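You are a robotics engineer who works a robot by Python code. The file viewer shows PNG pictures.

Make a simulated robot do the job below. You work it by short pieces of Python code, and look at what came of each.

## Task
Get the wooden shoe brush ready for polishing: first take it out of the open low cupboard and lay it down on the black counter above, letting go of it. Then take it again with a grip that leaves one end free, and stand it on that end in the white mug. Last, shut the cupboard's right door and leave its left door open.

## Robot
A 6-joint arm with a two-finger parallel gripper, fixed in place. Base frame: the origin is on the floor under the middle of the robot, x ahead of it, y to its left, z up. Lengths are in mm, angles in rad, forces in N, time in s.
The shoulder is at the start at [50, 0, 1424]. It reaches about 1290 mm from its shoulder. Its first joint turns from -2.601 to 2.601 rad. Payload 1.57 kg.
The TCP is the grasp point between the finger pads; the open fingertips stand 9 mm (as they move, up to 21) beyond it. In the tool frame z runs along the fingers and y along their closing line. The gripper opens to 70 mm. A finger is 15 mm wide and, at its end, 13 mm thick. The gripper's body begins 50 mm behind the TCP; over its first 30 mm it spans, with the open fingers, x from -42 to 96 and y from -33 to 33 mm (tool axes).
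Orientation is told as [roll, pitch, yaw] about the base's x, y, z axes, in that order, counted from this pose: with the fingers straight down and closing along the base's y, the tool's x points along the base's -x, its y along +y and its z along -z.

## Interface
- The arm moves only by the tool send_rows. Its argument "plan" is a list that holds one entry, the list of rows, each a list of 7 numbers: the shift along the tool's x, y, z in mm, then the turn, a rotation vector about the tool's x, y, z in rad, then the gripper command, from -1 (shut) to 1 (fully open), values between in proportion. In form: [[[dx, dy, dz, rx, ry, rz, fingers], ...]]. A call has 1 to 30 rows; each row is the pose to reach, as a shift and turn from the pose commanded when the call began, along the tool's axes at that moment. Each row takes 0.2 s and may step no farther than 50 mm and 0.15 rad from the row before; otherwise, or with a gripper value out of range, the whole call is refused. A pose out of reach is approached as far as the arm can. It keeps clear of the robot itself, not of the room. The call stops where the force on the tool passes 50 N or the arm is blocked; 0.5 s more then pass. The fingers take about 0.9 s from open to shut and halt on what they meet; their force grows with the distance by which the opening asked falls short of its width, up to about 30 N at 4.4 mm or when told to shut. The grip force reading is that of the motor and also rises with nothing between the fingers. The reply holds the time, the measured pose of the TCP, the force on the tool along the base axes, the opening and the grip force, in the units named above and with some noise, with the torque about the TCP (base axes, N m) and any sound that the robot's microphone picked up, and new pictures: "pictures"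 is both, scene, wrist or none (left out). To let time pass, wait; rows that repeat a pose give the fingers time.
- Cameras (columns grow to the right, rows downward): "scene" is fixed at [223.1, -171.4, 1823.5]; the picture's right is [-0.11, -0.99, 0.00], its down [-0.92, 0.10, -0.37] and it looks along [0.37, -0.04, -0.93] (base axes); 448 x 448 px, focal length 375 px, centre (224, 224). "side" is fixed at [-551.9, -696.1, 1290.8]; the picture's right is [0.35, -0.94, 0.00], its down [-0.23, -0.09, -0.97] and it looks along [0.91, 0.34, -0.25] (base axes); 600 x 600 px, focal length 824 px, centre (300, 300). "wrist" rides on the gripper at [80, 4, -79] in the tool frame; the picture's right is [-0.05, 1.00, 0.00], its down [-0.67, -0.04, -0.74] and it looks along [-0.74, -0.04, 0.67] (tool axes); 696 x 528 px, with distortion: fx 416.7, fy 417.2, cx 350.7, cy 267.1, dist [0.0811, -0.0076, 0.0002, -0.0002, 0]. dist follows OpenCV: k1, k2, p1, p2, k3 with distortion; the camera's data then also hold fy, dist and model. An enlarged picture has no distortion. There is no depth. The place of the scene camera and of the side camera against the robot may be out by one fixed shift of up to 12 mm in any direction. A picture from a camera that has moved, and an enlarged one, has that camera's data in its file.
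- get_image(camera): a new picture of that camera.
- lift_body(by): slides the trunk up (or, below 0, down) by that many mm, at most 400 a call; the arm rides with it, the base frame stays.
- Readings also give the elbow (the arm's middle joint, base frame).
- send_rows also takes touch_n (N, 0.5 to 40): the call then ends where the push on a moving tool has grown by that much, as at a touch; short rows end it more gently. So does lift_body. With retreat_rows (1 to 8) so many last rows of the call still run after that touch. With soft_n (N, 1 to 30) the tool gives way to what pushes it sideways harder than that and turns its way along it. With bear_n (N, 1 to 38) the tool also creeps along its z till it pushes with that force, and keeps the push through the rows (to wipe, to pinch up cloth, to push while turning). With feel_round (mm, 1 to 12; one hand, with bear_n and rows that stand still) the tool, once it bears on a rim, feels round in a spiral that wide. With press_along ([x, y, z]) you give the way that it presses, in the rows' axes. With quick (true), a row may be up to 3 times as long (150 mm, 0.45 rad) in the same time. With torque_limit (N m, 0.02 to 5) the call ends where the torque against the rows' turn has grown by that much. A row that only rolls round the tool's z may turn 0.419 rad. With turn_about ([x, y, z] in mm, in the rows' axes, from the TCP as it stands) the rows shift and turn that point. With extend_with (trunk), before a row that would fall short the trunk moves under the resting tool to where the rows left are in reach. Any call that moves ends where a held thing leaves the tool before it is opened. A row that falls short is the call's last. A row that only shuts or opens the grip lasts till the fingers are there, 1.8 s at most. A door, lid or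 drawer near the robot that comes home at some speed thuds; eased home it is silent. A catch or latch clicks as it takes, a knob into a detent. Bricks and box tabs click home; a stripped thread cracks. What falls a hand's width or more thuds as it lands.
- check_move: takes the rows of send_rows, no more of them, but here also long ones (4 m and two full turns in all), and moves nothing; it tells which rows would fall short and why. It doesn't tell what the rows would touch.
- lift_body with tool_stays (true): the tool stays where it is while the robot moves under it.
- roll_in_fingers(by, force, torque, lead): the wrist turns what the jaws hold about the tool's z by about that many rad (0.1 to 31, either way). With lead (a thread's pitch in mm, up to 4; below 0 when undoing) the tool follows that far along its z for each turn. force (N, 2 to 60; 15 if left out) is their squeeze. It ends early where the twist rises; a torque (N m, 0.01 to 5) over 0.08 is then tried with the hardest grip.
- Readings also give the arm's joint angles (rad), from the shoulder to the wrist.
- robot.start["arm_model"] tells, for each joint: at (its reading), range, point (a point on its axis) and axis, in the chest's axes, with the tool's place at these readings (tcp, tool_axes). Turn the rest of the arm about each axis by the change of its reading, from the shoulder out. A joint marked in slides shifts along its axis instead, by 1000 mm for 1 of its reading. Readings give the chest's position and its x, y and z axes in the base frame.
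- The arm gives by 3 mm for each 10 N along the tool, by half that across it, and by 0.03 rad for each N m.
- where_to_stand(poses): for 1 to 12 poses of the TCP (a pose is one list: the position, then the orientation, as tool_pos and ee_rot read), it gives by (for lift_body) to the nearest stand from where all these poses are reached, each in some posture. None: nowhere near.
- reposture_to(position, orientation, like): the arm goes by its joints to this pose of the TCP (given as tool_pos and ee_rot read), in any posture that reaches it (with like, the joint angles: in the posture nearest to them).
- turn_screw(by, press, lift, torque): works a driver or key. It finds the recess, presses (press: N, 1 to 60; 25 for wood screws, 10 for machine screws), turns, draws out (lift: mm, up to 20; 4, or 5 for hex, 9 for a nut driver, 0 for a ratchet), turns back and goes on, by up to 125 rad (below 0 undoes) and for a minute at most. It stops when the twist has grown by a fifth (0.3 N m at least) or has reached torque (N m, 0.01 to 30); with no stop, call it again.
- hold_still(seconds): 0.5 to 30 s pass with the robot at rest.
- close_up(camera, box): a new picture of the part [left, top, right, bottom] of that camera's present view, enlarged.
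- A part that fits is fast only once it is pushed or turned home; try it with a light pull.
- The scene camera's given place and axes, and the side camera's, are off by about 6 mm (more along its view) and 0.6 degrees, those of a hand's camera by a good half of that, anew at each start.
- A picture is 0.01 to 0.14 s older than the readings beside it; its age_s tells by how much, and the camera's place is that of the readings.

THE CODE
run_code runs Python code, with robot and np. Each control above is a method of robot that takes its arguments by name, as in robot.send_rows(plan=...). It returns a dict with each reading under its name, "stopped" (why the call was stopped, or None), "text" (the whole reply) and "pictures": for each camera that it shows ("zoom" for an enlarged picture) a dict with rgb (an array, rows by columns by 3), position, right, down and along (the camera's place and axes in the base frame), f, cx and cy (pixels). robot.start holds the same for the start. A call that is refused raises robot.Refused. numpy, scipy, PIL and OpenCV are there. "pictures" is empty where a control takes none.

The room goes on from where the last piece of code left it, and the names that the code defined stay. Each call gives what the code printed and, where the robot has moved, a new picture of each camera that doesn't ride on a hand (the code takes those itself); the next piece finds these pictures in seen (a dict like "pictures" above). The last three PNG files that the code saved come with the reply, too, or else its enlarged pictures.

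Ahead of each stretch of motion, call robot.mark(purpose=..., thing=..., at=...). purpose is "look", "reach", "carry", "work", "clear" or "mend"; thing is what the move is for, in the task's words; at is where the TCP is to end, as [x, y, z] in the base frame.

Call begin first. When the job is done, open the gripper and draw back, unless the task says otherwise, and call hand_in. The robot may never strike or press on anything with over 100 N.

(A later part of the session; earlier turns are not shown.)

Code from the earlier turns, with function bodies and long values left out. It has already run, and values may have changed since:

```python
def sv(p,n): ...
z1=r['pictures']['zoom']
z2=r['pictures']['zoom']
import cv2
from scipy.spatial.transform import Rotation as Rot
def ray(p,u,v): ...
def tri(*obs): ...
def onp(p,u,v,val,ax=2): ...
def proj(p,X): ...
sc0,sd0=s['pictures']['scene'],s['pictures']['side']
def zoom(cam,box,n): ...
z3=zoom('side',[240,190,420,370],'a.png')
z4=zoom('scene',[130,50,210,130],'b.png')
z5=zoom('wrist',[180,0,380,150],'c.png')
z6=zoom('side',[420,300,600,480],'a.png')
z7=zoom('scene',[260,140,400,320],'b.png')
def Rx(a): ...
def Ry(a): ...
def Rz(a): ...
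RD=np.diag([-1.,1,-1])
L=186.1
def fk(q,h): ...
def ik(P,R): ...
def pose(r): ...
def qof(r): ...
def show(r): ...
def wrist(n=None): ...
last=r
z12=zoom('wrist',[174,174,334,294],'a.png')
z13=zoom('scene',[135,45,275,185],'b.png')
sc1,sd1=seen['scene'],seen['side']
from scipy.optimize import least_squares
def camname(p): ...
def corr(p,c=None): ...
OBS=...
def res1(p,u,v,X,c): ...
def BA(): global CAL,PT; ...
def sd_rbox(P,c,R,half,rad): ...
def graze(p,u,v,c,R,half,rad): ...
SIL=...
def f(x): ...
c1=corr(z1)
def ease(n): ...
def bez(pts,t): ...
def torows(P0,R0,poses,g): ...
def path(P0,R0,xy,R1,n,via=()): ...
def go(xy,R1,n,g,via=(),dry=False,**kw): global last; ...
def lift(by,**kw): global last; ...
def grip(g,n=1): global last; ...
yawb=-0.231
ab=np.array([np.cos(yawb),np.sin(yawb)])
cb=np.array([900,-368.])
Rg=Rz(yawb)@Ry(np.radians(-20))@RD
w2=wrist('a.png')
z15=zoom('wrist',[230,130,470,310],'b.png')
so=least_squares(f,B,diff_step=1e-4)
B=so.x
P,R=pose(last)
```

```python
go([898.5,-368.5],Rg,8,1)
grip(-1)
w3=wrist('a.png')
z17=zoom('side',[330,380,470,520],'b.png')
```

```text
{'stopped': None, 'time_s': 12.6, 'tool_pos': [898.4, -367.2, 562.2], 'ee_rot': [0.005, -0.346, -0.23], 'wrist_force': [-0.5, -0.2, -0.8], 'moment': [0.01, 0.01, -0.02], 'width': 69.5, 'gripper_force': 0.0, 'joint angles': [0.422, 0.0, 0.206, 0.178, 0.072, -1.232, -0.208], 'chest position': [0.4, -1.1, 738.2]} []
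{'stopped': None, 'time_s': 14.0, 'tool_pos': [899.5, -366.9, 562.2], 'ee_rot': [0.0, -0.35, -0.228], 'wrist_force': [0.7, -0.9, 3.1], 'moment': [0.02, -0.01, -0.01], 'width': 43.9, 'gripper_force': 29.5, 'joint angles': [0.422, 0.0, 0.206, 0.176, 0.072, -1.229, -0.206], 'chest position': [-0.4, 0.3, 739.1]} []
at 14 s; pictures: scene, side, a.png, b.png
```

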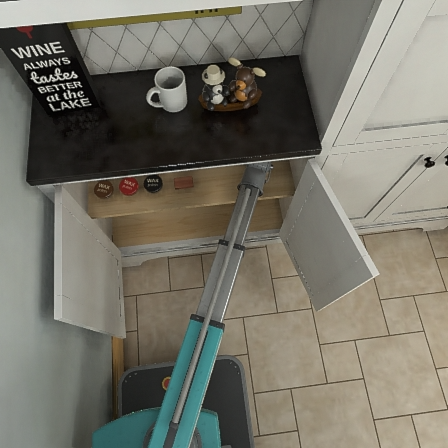

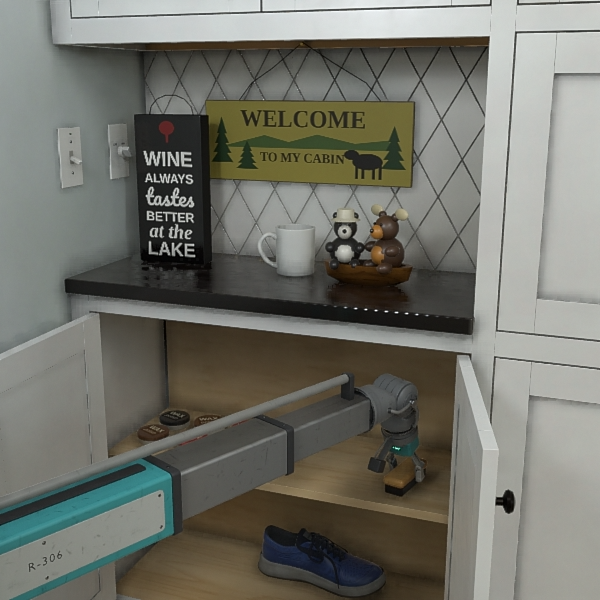

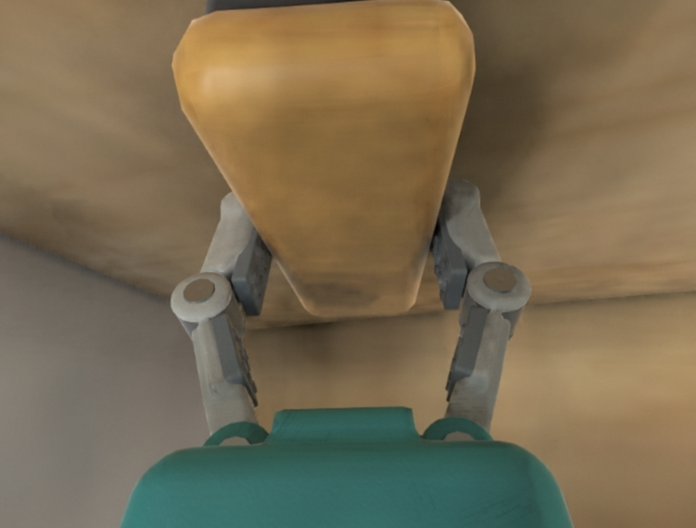

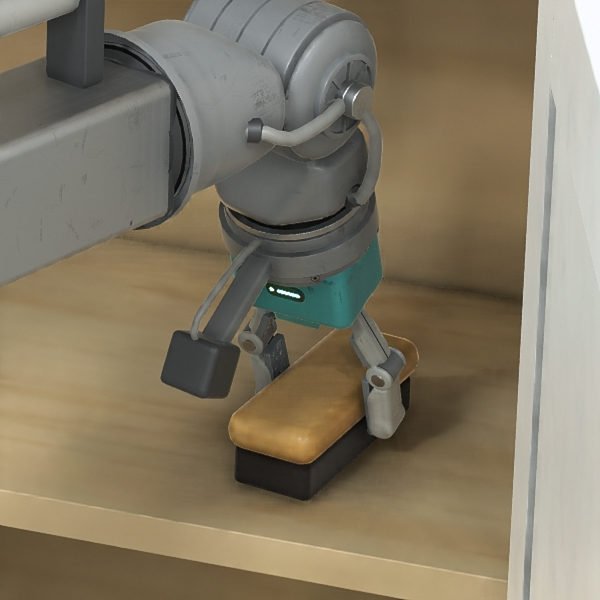

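```python
robot.mark(purpose='carry',thing='wooden shoe brush',at=[815,-70,951])
Rt=lambda yaw,tilt: Rz(np.radians(yaw))@Ry(np.radians(-tilt))@RD
lift(20)
go([662,-230],Rt(40,20),12,-1,via=[[750,-335]],dry=True)
r=go([662,-230],Rt(40,20),12,-1,via=[[750,-335]])
assert r['stopped'] is None and r['width']>40 and r['tool_pos'][0]<670
lift(392)
w4=wrist('a.png')
z18=zoom('side',[230,220,380,370],'b.png')
go([815,-70],Rt(90,20),11,-1,dry=True)
```

```text
{'stopped': None, 'time_s': 14.8, 'tool_pos': [899.4, -367.9, 583.4], 'ee_rot': [0.0, -0.35, -0.226], 'wrist_force': [0.2, -0.7, -0.8], 'moment': [0.0, 0.0, 0.01], 'width': 43.9, 'gripper_force': 29.2, 'joint angles': [0.422, 0.0, 0.206, 0.176, 0.07, -1.229, -0.206], 'chest position': [0.3, -0.8, 758.7]} []
every row is in reach
{'stopped': None, 'time_s': 17.4, 'tool_pos': [660.8, -229.9, 583.2], 'ee_rot': [-0.002, -0.345, 0.696], 'wrist_force': [0.0, -0.3, -0.3], 'moment': [0.0, -0.02, -0.02], 'width': 43.9, 'gripper_force': 29.4, 'joint angles': [0.449, 0.0, 0.086, 0.059, 0.316, -1.428, -1.166], 'chest position': [0.2, -0.8, 758.2]} []
{'stopped': None, 'time_s': 22.2, 'tool_pos': [661.1, -230.2, 974.9], 'ee_rot': [-0.001, -0.345, 0.694], 'wrist_force': [-0.1, 0.9, -0.7], 'moment': [-0.04, 0.02, -0.03], 'width': 43.9, 'gripper_force': 29.7, 'joint angles': [0.447, 0.0, 0.086, 0.059, 0.316, -1.428, -1.164], 'chest position': [0.2, 0.0, 1149.4]} []
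every row is in reach
at 22 s; pictures: scene, side, a.png, b.png
```

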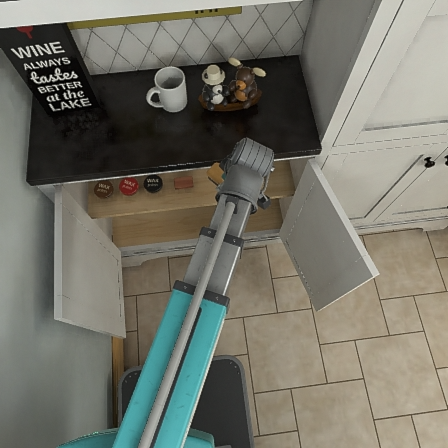

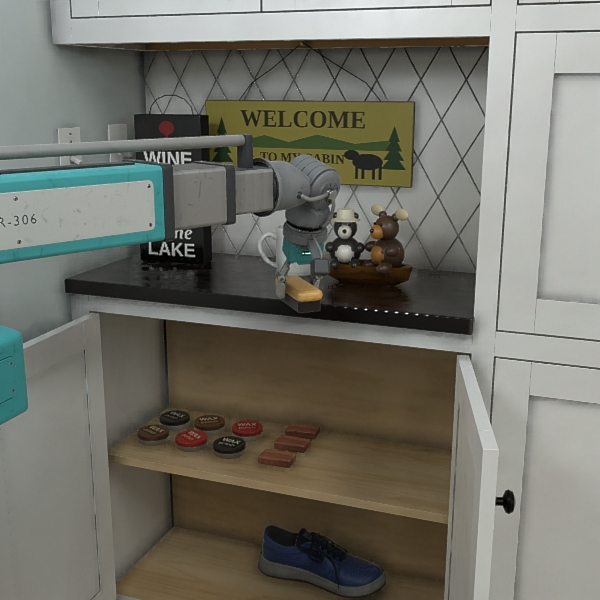

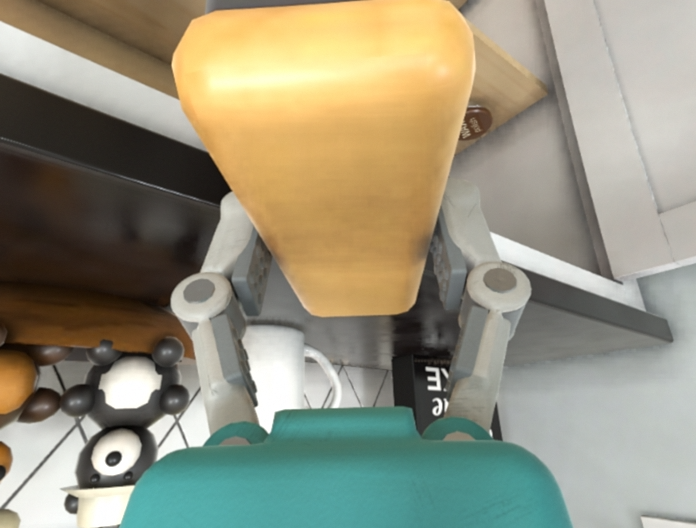

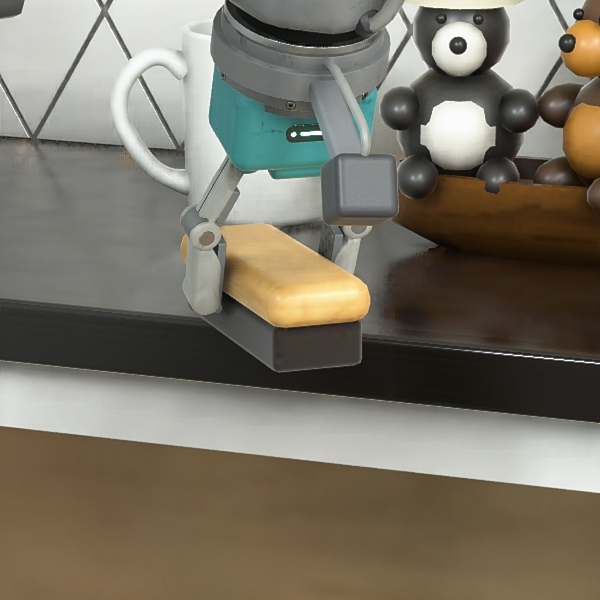

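```python
r=go([815,-70],Rt(90,20),11,-1)
assert r['stopped'] is None
r=lift(-28,touch_n=2.5);print(r['text'])
w5=wrist('a.png')
z19=zoom('side',[180,200,330,350],'b.png')
```

```text
{'stopped': None, 'time_s': 24.7, 'tool_pos': [816.3, -68.2, 974.1], 'ee_rot': [0.0, -0.354, 1.579], 'wrist_force': [-0.1, -0.3, -1.4], 'moment': [0.0, 0.0, -0.03], 'width': 43.9, 'gripper_force': 29.1, 'joint angles': [0.173, 0.0, 0.161, 0.136, 0.349, -1.634, -1.74], 'chest position': [-0.2, -1.1, 1149.1]} []
{'stopped': 'the force on the tool changed by as much as was asked; the commanded pose is now the measured one', 'time_s': 26.8, 'tool_pos': [815.3, -68.2, 954.2], 'ee_rot': [0.0, -0.353, 1.578], 'wrist_force': [-0.9, -0.5, -1.0], 'moment': [0.0, -0.01, -0.02], 'width': 43.9, 'gripper_force': 29.9, 'joint angles': [0.171, 0.0, 0.161, 0.136, 0.347, -1.632, -1.738], 'chest position': [0.7, -0.3, 1129.7]} []
time_s: 26.8
tool_pos: [815.3, -68.2, 954.2]
ee_rot: [0.0, -0.353, 1.578]
wrist_force: [-0.9, -0.5, -1.0]
moment: [0.0, -0.01, -0.02]
width: 43.9
gripper_force: 29.9
joint angles: [0.171, 0.0, 0.161, 0.136, 0.347, -1.632, -1.738]
elbow: [714.6, -117.7, 1129.4]
trunk travel left (down, up): [-624.0, 346.0]
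chest position: [0.7, -0.3, 1129.7]
chest axes: [[1.0, 0.0, 0.0001], [0.0, 1.0, -0.0001], [-0.0001, 0.0001, 1.0]]
stopped: the force on the tool changed by as much as was asked; the commanded pose is now the measured one
at 27 s; pictures: scene, side, a.png, b.png
```

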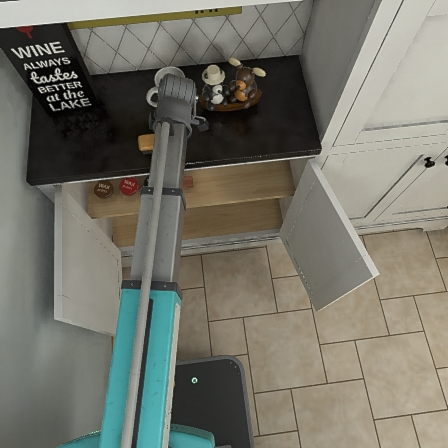

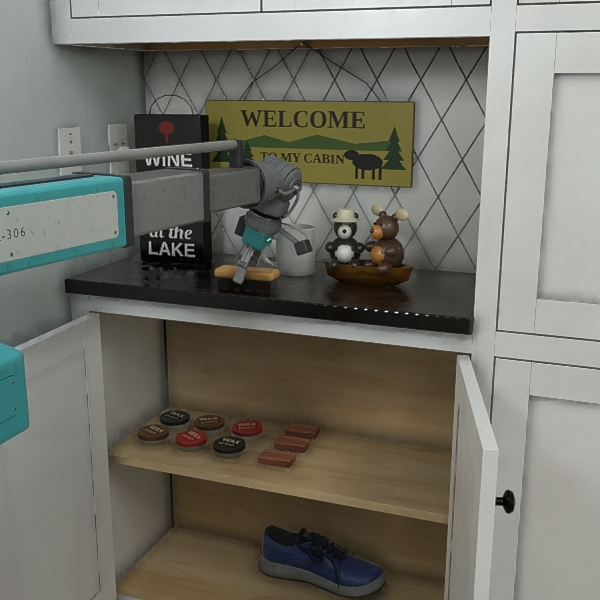

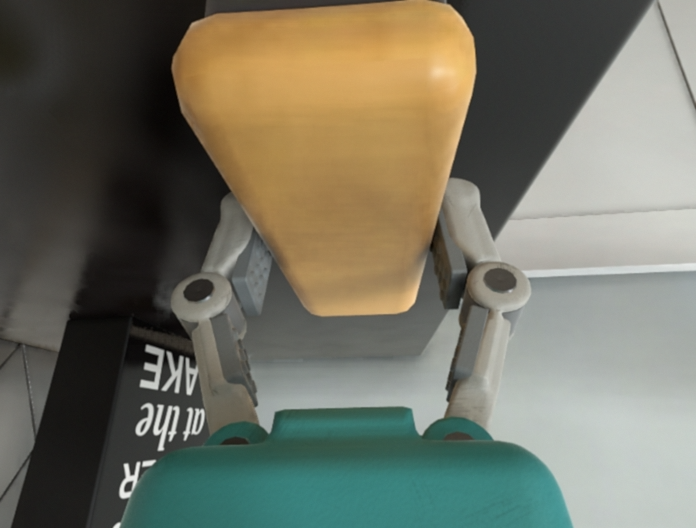

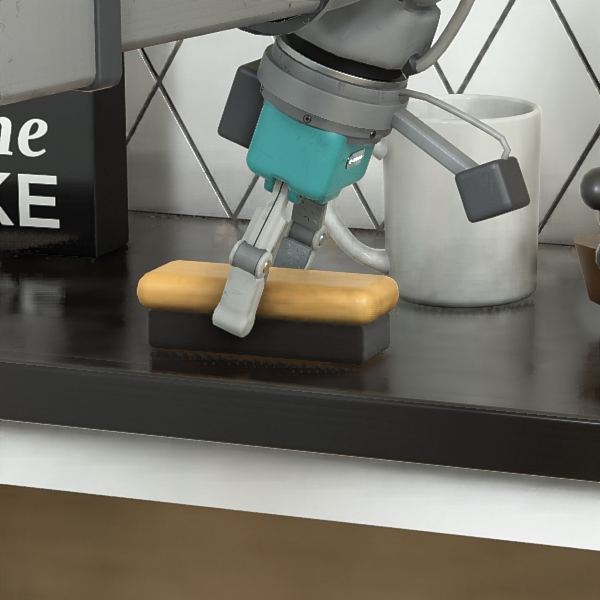

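```python
robot.mark(purpose='clear',thing='wooden shoe brush',at=[815,-68,989])
grip(1)
lift(35)
w6=wrist()
robot.mark(purpose='reach',thing='wooden shoe brush',at=[815,-16,956])
go([815.3,-16],Rt(90.3,-40),12,1,dry=True)
go([815.3,-16],Rt(90.3,-40),12,1)
w7=wrist('a.png')
z20=zoom('side',[205,210,325,330],'b.png')
z21=zoom('scene',[120,60,230,170],'c.png')
```

```text
{'stopped': None, 'time_s': 27.5, 'tool_pos': [815.6, -68.2, 954.0], 'ee_rot': [0.0, -0.351, 1.578], 'wrist_force': [1.1, 0.0, -0.5], 'moment': [0.02, -0.03, -0.02], 'width': 69.9, 'gripper_force': 0.0, 'joint angles': [0.171, 0.0, 0.161, 0.136, 0.347, -1.632, -1.738], 'chest position': [1.0, -0.4, 1129.8]} []
{'stopped': None, 'time_s': 28.6, 'tool_pos': [815.6, -68.6, 989.2], 'ee_rot': [0.0, -0.353, 1.578], 'wrist_force': [0.0, -1.2, 0.3], 'moment': [-0.01, 0.02, -0.03], 'width': 69.9, 'gripper_force': 0.0, 'joint angles': [0.171, 0.0, 0.161, 0.136, 0.347, -1.632, -1.738], 'chest position': [0.8, 0.0, 1163.5]} []
every row is in reach
{'stopped': None, 'time_s': 31.4, 'tool_pos': [814.6, -17.2, 1021.7], 'ee_rot': [0.002, 0.7, 1.577], 'wrist_force': [0.1, 0.0, -0.3], 'moment': [0.0, 0.05, -0.01], 'width': 69.9, 'gripper_force': 0.0, 'joint angles': [-0.134, 0.0, 0.157, 0.134, -0.695, -1.653, -1.473], 'chest position': [0.6, 0.6, 1164.3]} []
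at 31 s; pictures: scene, side, a.png, b.png, c.png
```

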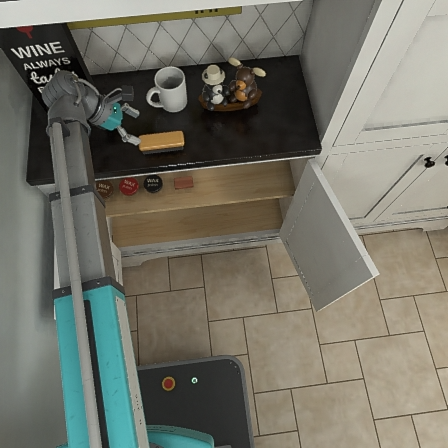

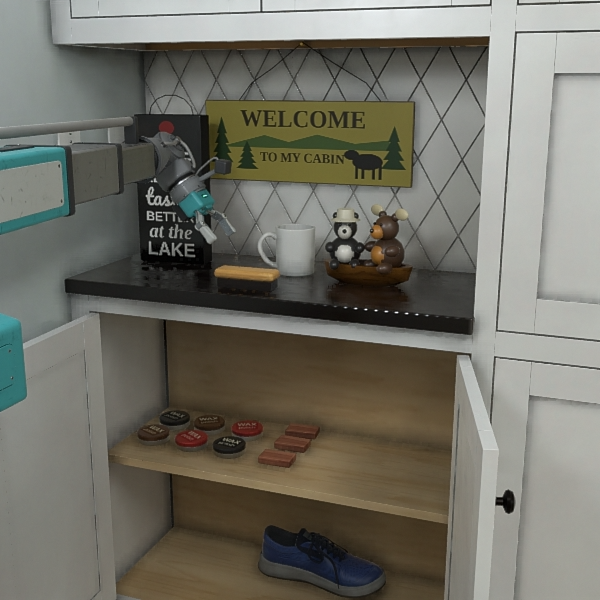

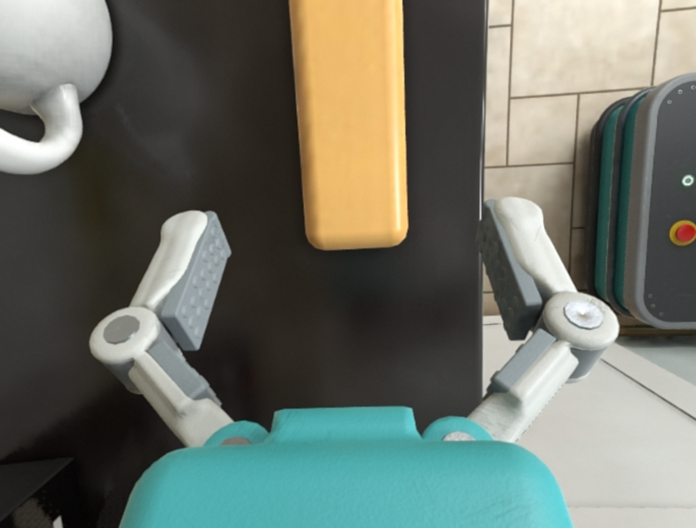

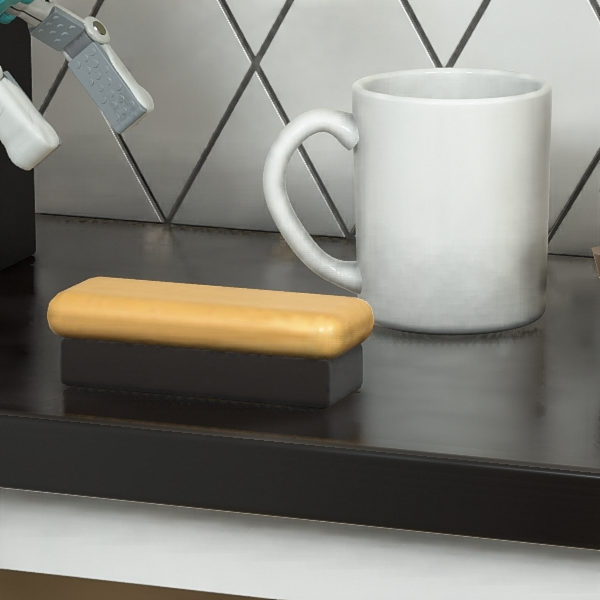

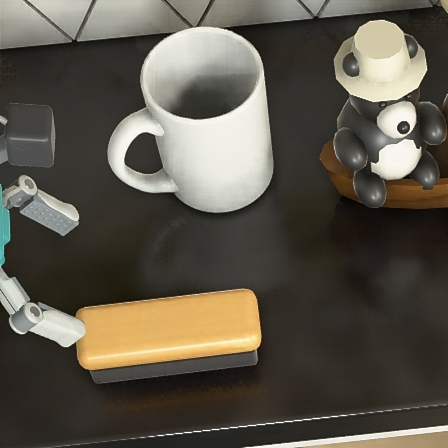

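```python
S_side=(z20,[(47,316),(52,298),(75,286),(100,277),(230,286),(355,296),(369,303),(374,320),(368,337),(350,349),(330,358),(200,348),(65,337),(52,331)])
S_sc=(z21,[(78,314),(86,306),(165,297),(246,289),(256,297),(259,320),(261,340),(254,350),(170,360),(88,370),(78,362)])
S_w=(w7,[(290,5),(297,120),(305,228),(311,244),(325,250),(358,249),(392,246),(404,240),(408,225),(406,120),(403,5)])
def fitb(S,x0,free=False):
    def f(x):
        half=x[4:7] if free else np.array([60.5,22.3,9.1]);rad=x[7] if free else 8.5
        return [graze(p,u,v,x[:3],Rz(x[3]),half,rad) for p,l in S for u,v in l]
    so=least_squares(f,x0,diff_step=1e-4);print(so.x.round(3),np.abs(so.fun).max().round(2));return so.x
fitb([S_side,S_sc],[815,-68,950,1.57])
fitb([S_side,S_sc],[815,-68,950,1.57,60,22,9,8],True)
fitb([S_w],[815,-68,950,1.57])
B2=fitb([S_side,S_sc,S_w],[815,-68,950,1.57,60,22,9,8],True)
# mug as a cylinder
def dline(p,u,v,c):
    o,d=ray(corr(p),u,v);n=np.array([-d[1],d[0]]);n/=np.linalg.norm(n);return abs((c-o[:2])@n)
def dcirc(p,u,v,c,z,rad):
    o,d=ray(corr(p),u,v);a=np.linspace(0,2*np.pi,1440);Q=np.stack([c[0]+rad*np.cos(a),c[1]+rad*np.sin(a),np.full_like(a,z)],1)-o
    dist=np.linalg.norm(Q-np.outer(Q@d,d),axis=1).min();X=o+d*(z-o[2])/d[2]
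    return dist*np.sign(np.linalg.norm(X[:2]-c)-rad)
def fm(x):
    c=x[:2];out=[dline(p,u,v,c)-x[3] for p,u,v in ((z20,352,100),(z20,356,220),(z20,551,100),(z20,547,280),(z21,268,110),(z21,272,155),(z4,312,210),(z4,318,270),(z4,162,265))]
    out+=[dcirc(p,u,v,c,x[2]-2,x[3]-2)-2 for p,u,v in ((z20,450,67.5),(z20,390,71),(z20,515,72),(z4,137,165),(z4,222,93),(z4,165,110),(z4,280,107),(z21,203,27),(z21,141,78))]
    return out
so=least_squares(fm,[964,-109,1019,40],diff_step=1e-4);MUG=so.x;print('mug',MUG.round(1),np.round(so.fun,1))
print('base in wrist',[ (onp(corr(w7),u,v,927), np.linalg.norm(onp(corr(w7),u,v,927)[:2]-MUG[:2]).round(1)) for u,v in ((111,5),(113,35),(107,70),(90,95))])
print('inner rim',[np.linalg.norm(onp(corr(z4),u,v,MUG[2]-2)[:2]-MUG[:2]).round(1) for u,v in ((220,219),(298,158),(143,170))])
```

```text
[817.542 -67.708 950.401   1.583] 1.17
[817.46  -67.901 950.474   1.583  59.737  22.314   8.545   7.483] 1.51
[813.564 -71.163 952.53    1.587] 0.3
[814.536 -69.231 951.823   1.591  58.8    21.987   8.388   6.185] 2.8
mug [ 965.1 -108.6 1019.    39.2] [ 0.5 -0.8  0.6 -0.5  0.8 -0.8  0.4 -0.8 -0.2  0.1  0.1 -0.1  0.5 -0.6  0.4  1.  -0.7  0. ]
base in wrist [(array([ 920.4, -120.6,  927. ]), np.float64(46.3)), (array([ 921.4, -108.5,  927. ]), np.float64(43.7)), (array([926.4, -93.9, 927. ]), np.float64(41.4)), (array([935.7, -83.3, 927. ]), np.float64(38.8))]
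inner rim [np.float64(36.8), np.float64(36.9), np.float64(37.1)]
at 31 s; pictures: none, as the robot has not moved
```

```python
r=lift(-65.5)
assert r['stopped'] is None
grip(-1)
Pg2,Rg2=pose(last)
w8=wrist('a.png')
z22=zoom('side',[185,210,305,330],'b.png')
z23=zoom('scene',[100,80,210,190],'c.png')
```

```text
{'stopped': None, 'time_s': 32.7, 'tool_pos': [815.2, -17.7, 955.0], 'ee_rot': [0.003, 0.699, 1.578], 'wrist_force': [-0.4, -0.1, 0.0], 'moment': [-0.02, 0.02, 0.03], 'width': 69.9, 'gripper_force': 0.0, 'joint angles': [-0.134, 0.0, 0.157, 0.134, -0.693, -1.653, -1.473], 'chest position': [-1.0, 0.8, 1098.2]} []
{'stopped': None, 'time_s': 34.0, 'tool_pos': [814.8, -17.4, 955.1], 'ee_rot': [0.001, 0.699, 1.578], 'wrist_force': [0.6, -0.1, 1.3], 'moment': [-0.01, 0.0, -0.02], 'width': 44.3, 'gripper_force': 29.1, 'joint angles': [-0.134, 0.0, 0.157, 0.134, -0.693, -1.653, -1.473], 'chest position': [-1.0, 0.8, 1098.3]} []
at 34 s; pictures: scene, side, a.png, b.png, c.png
```

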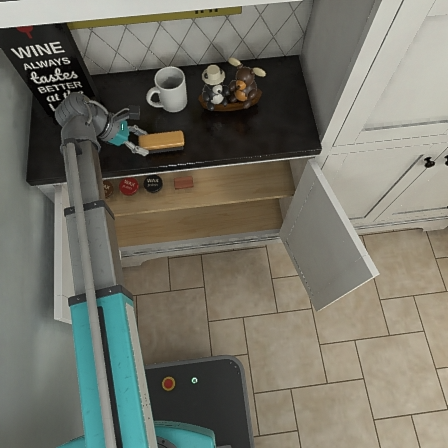

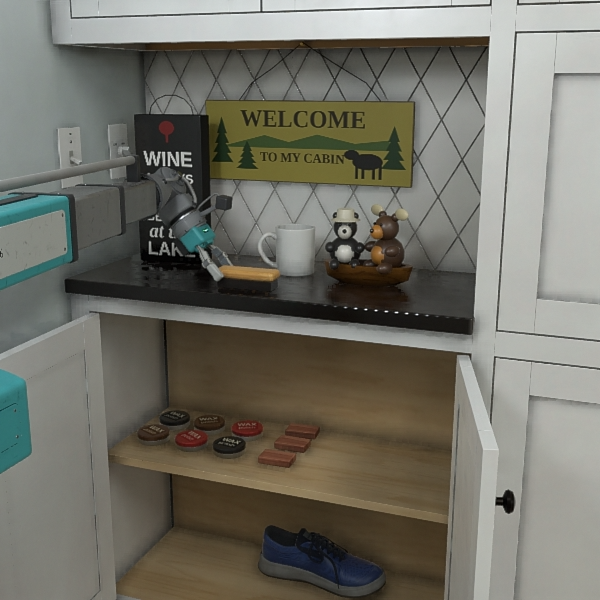

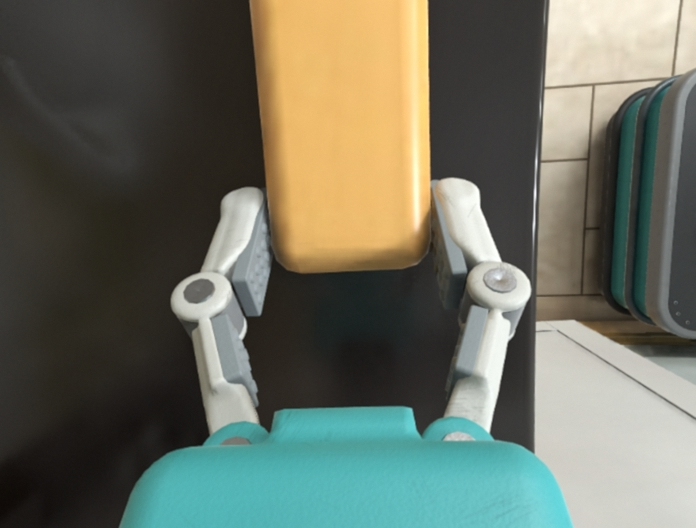

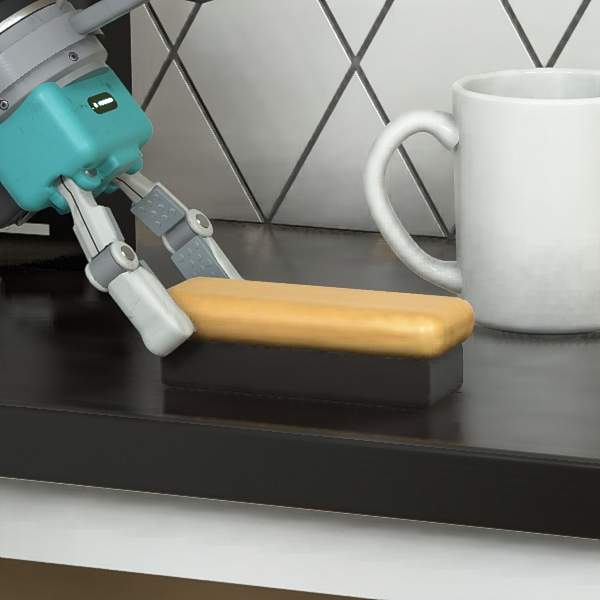

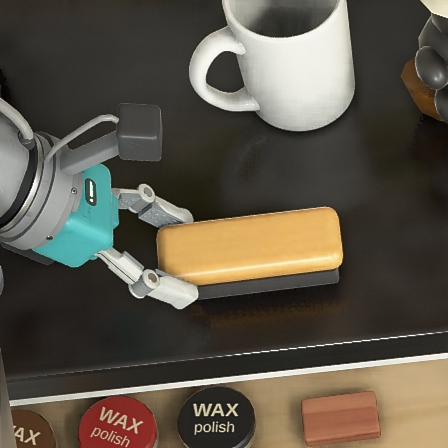

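```python
Cb=np.array([815,-68.5,941.5]);Rb=Rz(1.578)
g3=np.array([[a,b,c] for a in np.linspace(-60.5,60.5,13) for b in (-22.5,0,22.5) for c in (-18.5,0,18.5)])
BT=((Cb+g3@Rb.T)-Pg2)@Rg2   # brush points in tool axes
endT=Rg2.T@(Cb+Rb@[-60.5,0,0]-Pg2)
Rm=Rt(-6.8,50);print('end rel',Rm@endT,'axis',Rm@Rg2.T@Rb[:,0])
mugc=np.array([962.5,-109.])
xym=mugc-(Rm@endT)[:2];print(xym)
def plan_mug(P0,R0,n=20):
    q0,h=ik(P0,R0)
    if q0[3]>0: raise SystemExit
    q1,_=ik([*xym,h+L*Rm[2,2]],Rm);out=[]
    for i in range(1,n+1):
        t=i/n;e=0.5-0.5*np.cos(np.pi*t);e2=0.5-0.5*np.cos(np.pi*min(1,t/0.88))
        q=q0+(q1-q0)*e2;_,R=fk(q,h)
        p=bez([P0[:2],[815,-90],xym],e)
        out.append((np.array([*p,h+L*R[2,2]]),R))
    return out
ps=plan_mug(Pg2+[0,0,173],Rg2)
for P,R in ps:
    Q=P+BT@R.T;dr=np.linalg.norm(Q[:,:2]-mugc,axis=1)-41;dz=Q[:,2]-1020
    dm=np.hypot(np.maximum(dr,0),np.maximum(dz,0)).min()
    db=sd_rbox(Q,np.array([935,-272,1000.]),np.eye(3),np.array([50,95,80.]),0).min()
    q,h=ik(P,R)
    print(P.round(),q.round(2),'low',Q[:,2].min().round(),'mug',dm.round(),'bears',db.round(),'cam',(P+R@[80,4,-79]).round())
print(robot.check_move(plan=[torows(Pg2+[0,0,173],Rg2,ps,-1)])['text'])
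```

```text
end rel [  13.61081272   -1.53649303 -111.58834556] axis [-0.00078576  0.00074171  0.99999942]
[ 948.88918728 -107.46350697]
[ 815.  -18. 1127.] [ -0.13 769.48  -0.69  -1.65  -1.46] low 1094.0 mug 112.0 bears 69.0 cam [ 809.  -29. 1239.]
[ 815.  -21. 1125.] [ -0.12 765.74  -0.67  -1.62  -1.43] low 1089.0 mug 111.0 bears 67.0 cam [ 805.  -34. 1237.]
[ 815.  -25. 1122.] [ -0.11 759.85  -0.65  -1.59  -1.37] low 1081.0 mug 108.0 bears 64.0 cam [ 798.  -41. 1232.]
[ 816.  -31. 1118.] [ -0.1  752.27  -0.61  -1.53  -1.3 ] low 1070.0 mug 105.0 bears 62.0 cam [ 790.  -51. 1226.]
[ 818.  -37. 1114.] [ -0.08 743.65  -0.57  -1.47  -1.2 ] low 1057.0 mug 100.0 bears 60.0 cam [ 780.  -62. 1217.]
[ 821.  -45. 1111.] [ -0.06 734.74  -0.51  -1.4   -1.1 ] low 1044.0 mug 95.0 bears 57.0 cam [ 769.  -74. 1207.]
[ 825.  -53. 1109.] [ -0.03 726.33  -0.45  -1.32  -0.98] low 1031.0 mug 89.0 bears 54.0 cam [ 760.  -85. 1195.]
[ 831.  -61. 1108.] [ -0.01 719.18  -0.39  -1.24  -0.86] low 1019.0 mug 83.0 bears 50.0 cam [ 753.  -94. 1182.]
[ 839.  -69. 1110.] [  0.02 713.93  -0.33  -1.15  -0.73] low 1010.0 mug 76.0 bears 43.0 cam [ 749. -100. 1170.]
[ 848.  -76. 1113.] [  0.04 711.05  -0.26  -1.07  -0.61] low 1005.0 mug 68.0 bears 35.0 cam [ 749. -103. 1159.]
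[ 860.  -83. 1118.] [  0.06 710.76  -0.2   -0.99  -0.48] low 1005.0 mug 56.0 bears 28.0 cam [ 754. -104. 1150.]
[ 872.  -89. 1125.] [  0.08 713.04  -0.14  -0.91  -0.37] low 1008.0 mug 41.0 bears 28.0 cam [ 762. -102. 1144.]
[ 886.  -94. 1132.] [  0.1  717.64  -0.1   -0.85  -0.26] low 1014.0 mug 23.0 bears 32.0 cam [ 774.  -99. 1141.]
[ 899.  -98. 1138.] [  0.11 724.12  -0.06  -0.79  -0.16] low 1022.0 mug 5.0 bears 38.0 cam [ 787.  -95. 1139.]
[ 913. -101. 1144.] [  0.11 731.87  -0.03  -0.75  -0.09] low 1029.0 mug 9.0 bears 42.0 cam [ 801.  -92. 1139.]
[ 925. -104. 1148.] [  0.12 740.22  -0.01  -0.72  -0.03] low 1035.0 mug 15.0 bears 44.0 cam [ 813.  -89. 1140.]
[ 935. -105. 1151.] [  0.12 748.51  -0.    -0.7   -0.  ] low 1039.0 mug 19.0 bears 45.0 cam [ 824.  -89. 1140.]
[ 942. -107. 1151.] [  0.12 755.99   0.    -0.7   -0.  ] low 1039.0 mug 19.0 bears 44.0 cam [ 832.  -89. 1140.]
[ 947. -107. 1151.] [  0.12 760.86   0.    -0.7   -0.  ] low 1039.0 mug 19.0 bears 44.0 cam [ 837.  -90. 1140.]
[ 949. -107. 1151.] [  0.12 762.52   0.    -0.7   -0.  ] low 1039.0 mug 19.0 bears 43.0 cam [ 838.  -90. 1140.]
every row is in reach
at 34 s; pictures: scene, side
```

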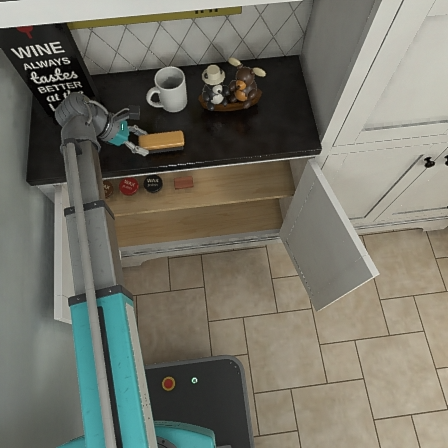

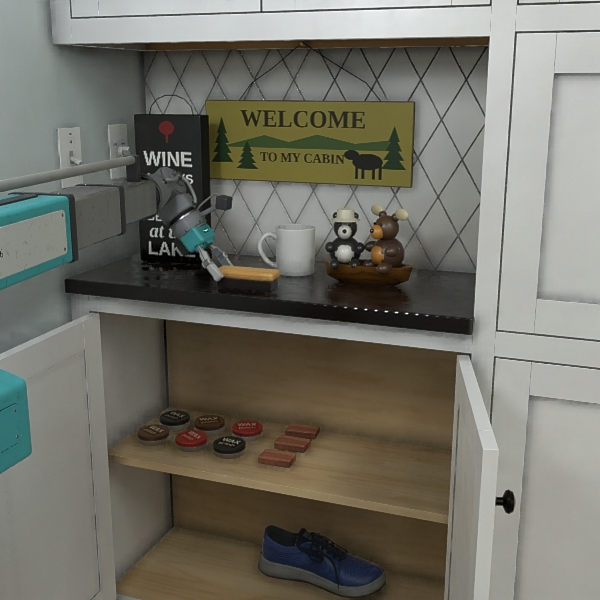

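```python
def plan_mug(P0,R0,n=26):
    q0,h=ik(P0,R0)
    q1,_=ik([*xym,h+L*Rm[2,2]],Rm);out=[]
    for i in range(1,n+1):
        t=i/n;e=0.5-0.5*np.cos(np.pi*t);u=min(1,t/0.74);e2=0.6*(0.5-0.5*np.cos(np.pi*u))+0.4*u
        q=q0+(q1-q0)*e2;_,R=fk(q,h)
        p=bez([P0[:2],[810,-70],xym],e)
        out.append((np.array([*p,h+L*R[2,2]]),R))
    return out
def clear(ps):
    o=[]
    for P,R in ps:
        Q=P+BT@R.T;dr=np.linalg.norm(Q[:,:2]-mugc,axis=1)-41;dz=Q[:,2]-1020
        o.append([np.hypot(np.maximum(dr,0),np.maximum(dz,0)).min(),sd_rbox(Q,np.array([935,-272,1000.]),np.eye(3),np.array([50,95,80.]),0).min()])
    return np.min(o,0),max(Rot.from_matrix(a[1].T@b[1]).magnitude() for a,b in zip(ps,ps[1:]))
c,st=clear(plan_mug(Pg2+[0,0,174],Rg2));print(c,st)
assert c[0]>15 and c[1]>25 and st<0.148
def woodmask(p):
    hsv=cv2.cvtColor(p['rgb'],cv2.COLOR_RGB2HSV);m=(hsv[...,0]>10)&(hsv[...,0]<30)&(hsv[...,1]>80)&(hsv[...,2]>110);m[:,:220]=0;m[:,470:]=0;return m
robot.mark(purpose='carry',thing='wooden shoe brush',at=[949,-107.5,1040])
r=lift(174);w9=wrist('a.png')
m8,m9=woodmask(w8),woodmask(w9);iou=(m8&m9).sum()/(m8|m9).sum();print('iou',iou)
if r['stopped'] is None and iou>0.93:
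    P0,R0=pose(last);last=robot.send_rows(plan=[torows(P0,R0,plan_mug(P0,R0),-1)]);show(last)
    w10=wrist('a.png')
z24=zoom('side',[220,135,370,285],'b.png')
z25=zoom('scene',[120,20,220,120],'c.png')
```

```text
[15.32041819 43.45579423] 0.15508559524871723
Traceback (most recent call last):
  File "code18", line 18, in <module>
    assert c[0]>15 and c[1]>25 and st<0.148
           ^^^^^^^^^^^^^^^^^^^^^^^^^^^^^^^^
AssertionError
at 34 s; pictures: none, as the robot has not moved
```

```python
c,st=clear(plan_mug(Pg2+[0,0,176],Rg2,28));print(c,st)
assert c[0]>15 and c[1]>25 and st<0.148
def woodmask(p):
    hsv=cv2.cvtColor(p['rgb'],cv2.COLOR_RGB2HSV);m=(hsv[...,0]>10)&(hsv[...,0]<30)&(hsv[...,1]>80)&(hsv[...,2]>110);m[:,:220]=0;m[:,470:]=0;return m
robot.mark(purpose='carry',thing='wooden shoe brush',at=[949,-107.5,1040])
r=lift(176);w9=wrist('a.png')
m8,m9=woodmask(w8),woodmask(w9);iou=(m8&m9).sum()/(m8|m9).sum();print('iou',iou)
if r['stopped'] is None and iou>0.9:
    P0,R0=pose(last);last=robot.send_rows(plan=[torows(P0,R0,plan_mug(P0,R0,28),-1)]);show(last)
    w10=wrist('a.png')
z24=zoom('side',[220,135,370,285],'b.png')
z25=zoom('scene',[120,20,220,120],'c.png')
```

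```text
[16.17555995 43.45579423] 0.1438940817904537
{'stopped': None, 'time_s': 36.5, 'tool_pos': [815.8, -16.8, 1131.2], 'ee_rot': [0.003, 0.699, 1.578], 'wrist_force': [-0.3, 0.6, -0.9], 'moment': [0.04, -0.01, -0.01], 'width': 44.3, 'gripper_force': 29.6, 'joint angles': [-0.134, 0.0, 0.157, 0.134, -0.695, -1.653, -1.473], 'chest position': [0.7, 0.9, 1273.7]} []
iou 0.9728787291747385
{'stopped': None, 'time_s': 42.5, 'tool_pos': [947.0, -106.8, 1155.4], 'ee_rot': [0.007, -0.875, -0.125], 'wrist_force': [-0.6, -0.2, -0.7], 'moment': [-0.03, 0.05, 0.04], 'width': 44.3, 'gripper_force': 30.2, 'joint angles': [0.119, 0.0, 0.152, 0.129, 0.0, -0.695, 0.003], 'chest position': [0.6, 0.8, 1274.1]} []
at 42 s; pictures: scene, side, a.png, b.png, c.png
```

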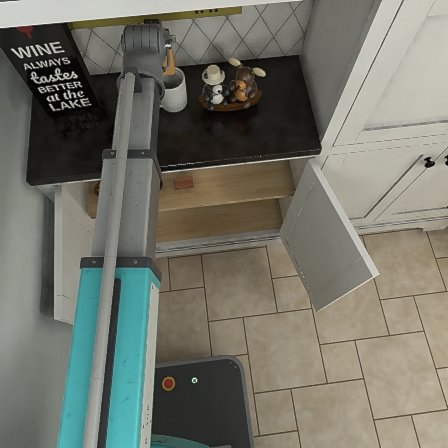

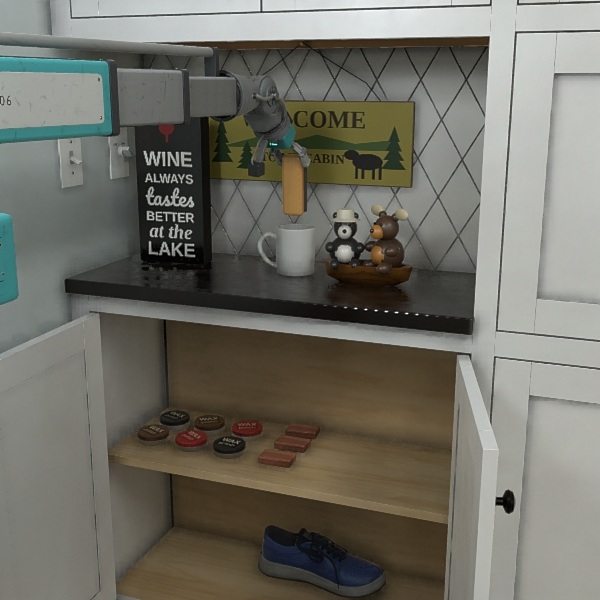

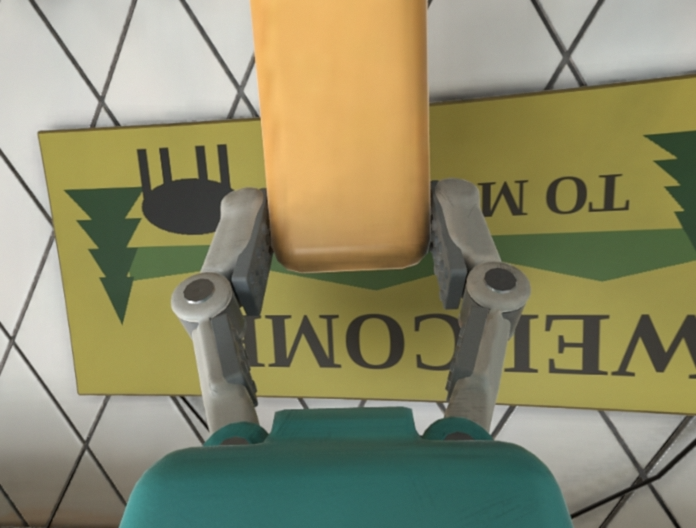

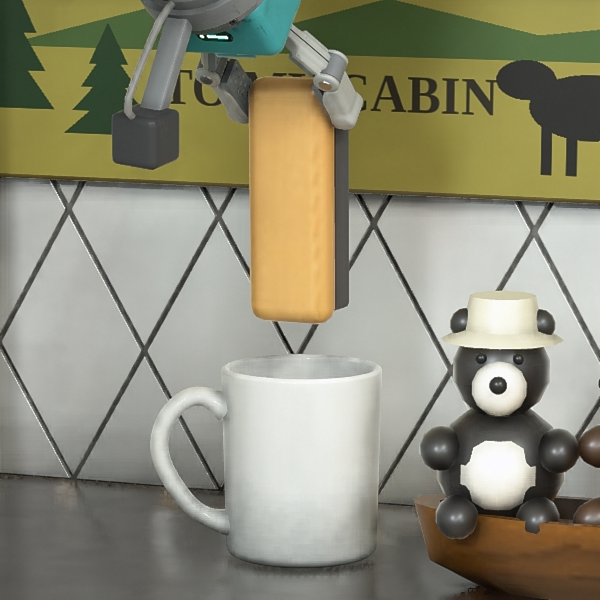

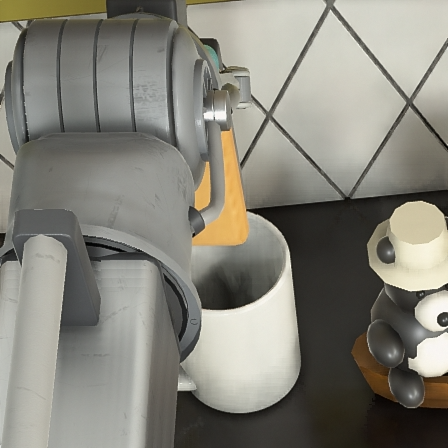

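```python
P,R=pose(last);Rbn=R@Rg2.T@Rb
S=[(z24,[(248,100),(250,200),(252,305),(258,317),(290,322),(318,323),(330,317),(335,300),(334,200),(280,77)]),(z25,[(232,132),(240,180),(248,228),(245,241),(235,245),(200,245)])]
def f3(x): return [graze(p,u,v,x[:3],Rbn,np.array([60,22.2,8.8]),7.5) for p,l in S for u,v in l]
so=least_squares(f3,[952,-108,1104],diff_step=1e-4);print('wood centre',so.x.round(1),np.round(so.fun,1))
end=so.x+Rbn@[-60,0,-9];print('end by cameras',end.round(1),'by kinematics',(P+R@endT).round(1),'mug by cameras',MUG.round(1))
```

```text
wood centre [ 957.9 -106.3 1102.4] [ 0.3 -0.6 -1.5 -0.6  0.1 -0.5 -0.5  0.4 -0.3 -0.6 -0.7 -0.6 -0.3  0.3  0.4  0.4]
end by cameras [ 967.1 -107.2 1042.4] by kinematics [ 960.9 -107.9 1043.8] mug by cameras [ 965.1 -108.6 1019.    39.2]
at 42 s; pictures: none, as the robot has not moved
```

```python
r=lift(-95)
assert r['stopped'] is None and np.linalg.norm(r['wrist_force'])<4
r=lift(-26,touch_n=2.5)
w11=wrist('a.png')
z26=zoom('side',[240,175,350,285],'b.png')
z27=zoom('scene',[120,30,220,130],'c.png')
P,R=pose(last);print(P+R@endT)
```

```text
{'stopped': None, 'time_s': 44.1, 'tool_pos': [948.4, -107.2, 1060.1], 'ee_rot': [0.007, -0.877, -0.125], 'wrist_force': [-0.9, -0.5, -0.4], 'moment': [-0.02, -0.01, 0.01], 'width': 44.3, 'gripper_force': 30.3, 'joint angles': [0.119, 0.0, 0.15, 0.129, 0.0, -0.693, 0.005], 'chest position': [0.8, -1.7, 1179.8]} []
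{'stopped': 'the force on the tool changed by as much as was asked; the commanded pose is now the measured one', 'time_s': 46.0, 'tool_pos': [947.1, -107.1, 1044.1], 'ee_rot': [0.004, -0.879, -0.123], 'wrist_force': [-1.5, -0.4, -0.8], 'moment': [0.03, 0.01, 0.0], 'width': 44.3, 'gripper_force': 29.6, 'joint angles': [0.119, 0.0, 0.152, 0.129, -0.002, -0.693, 0.005], 'chest position': [-1.0, -0.2, 1163.1]} []
[ 961.44497218 -108.45545783  932.60130761]
at 46 s; pictures: scene, side, a.png, b.png, c.png
```

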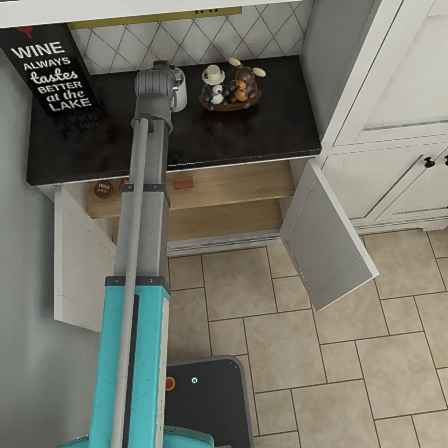

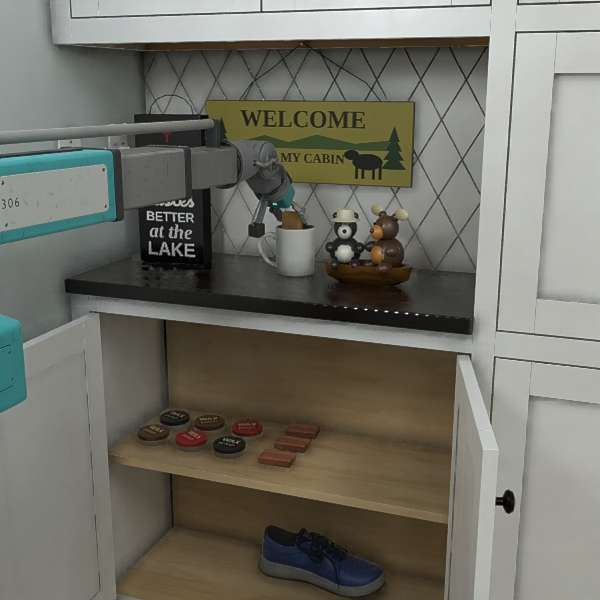

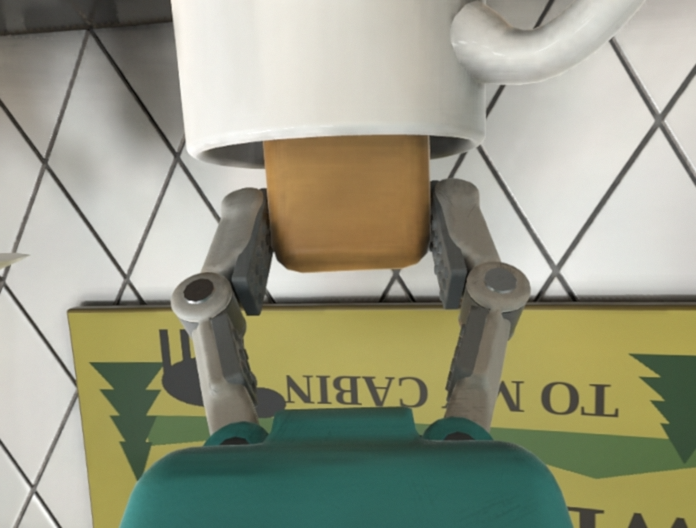

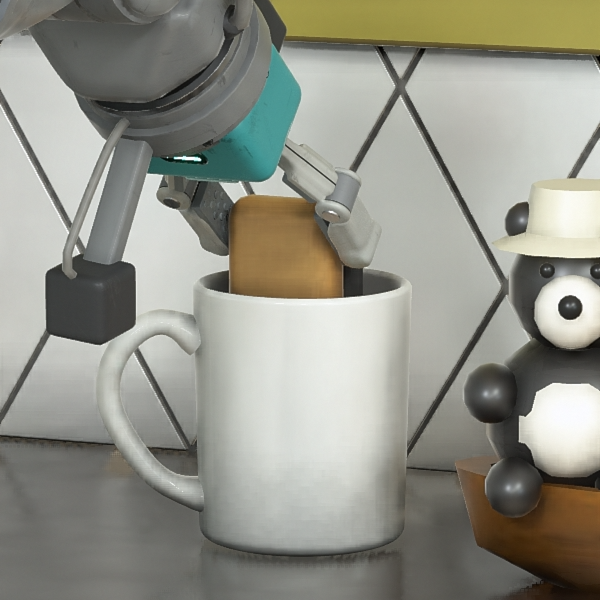

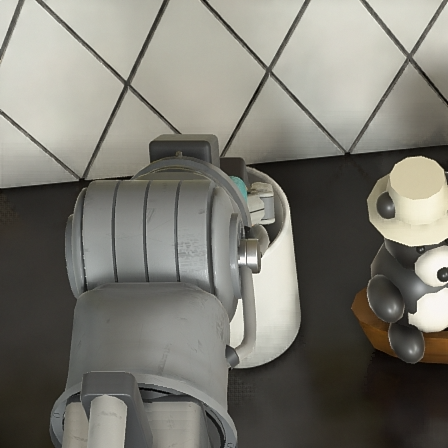

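```python
T=lambda *o: tri(*[(corr(p),u,v) for p,u,v in o])
print('neighbour door TL',T((z6,253,193),(z7,222,37)),'upper door BL',T((z6,259,99),(z7,231,14)))
for n in ('dfi','dfo','dhi','dho'):print(n,PT[n].round(1))
print('left door hinge',T((sd0,98,313),(sc1,60,184)))
z28=zoom('scene',[285,130,360,205],'a.png')
z29=zoom('side',[430,300,530,400],'b.png')
z30=zoom('scene',[325,235,400,310],'c.png')
```

```text
neighbour door TL (array([ 772.5, -540.5,  855.2]), [1.5, 1.5]) upper door BL (array([ 773.8, -539.4,  903. ]), [0.5, 0.5])
dfi [ 402.  -574.1  855.1]
dfo [ 408.9 -592.   853.8]
dhi [ 763.7 -477.1  854.1]
dho [ 767.  -496.1  855.4]
left door hinge (array([775.1, 238.6, 854.2]), [0.8, 0.8])
at 46 s; pictures: a.png, b.png, c.png
```

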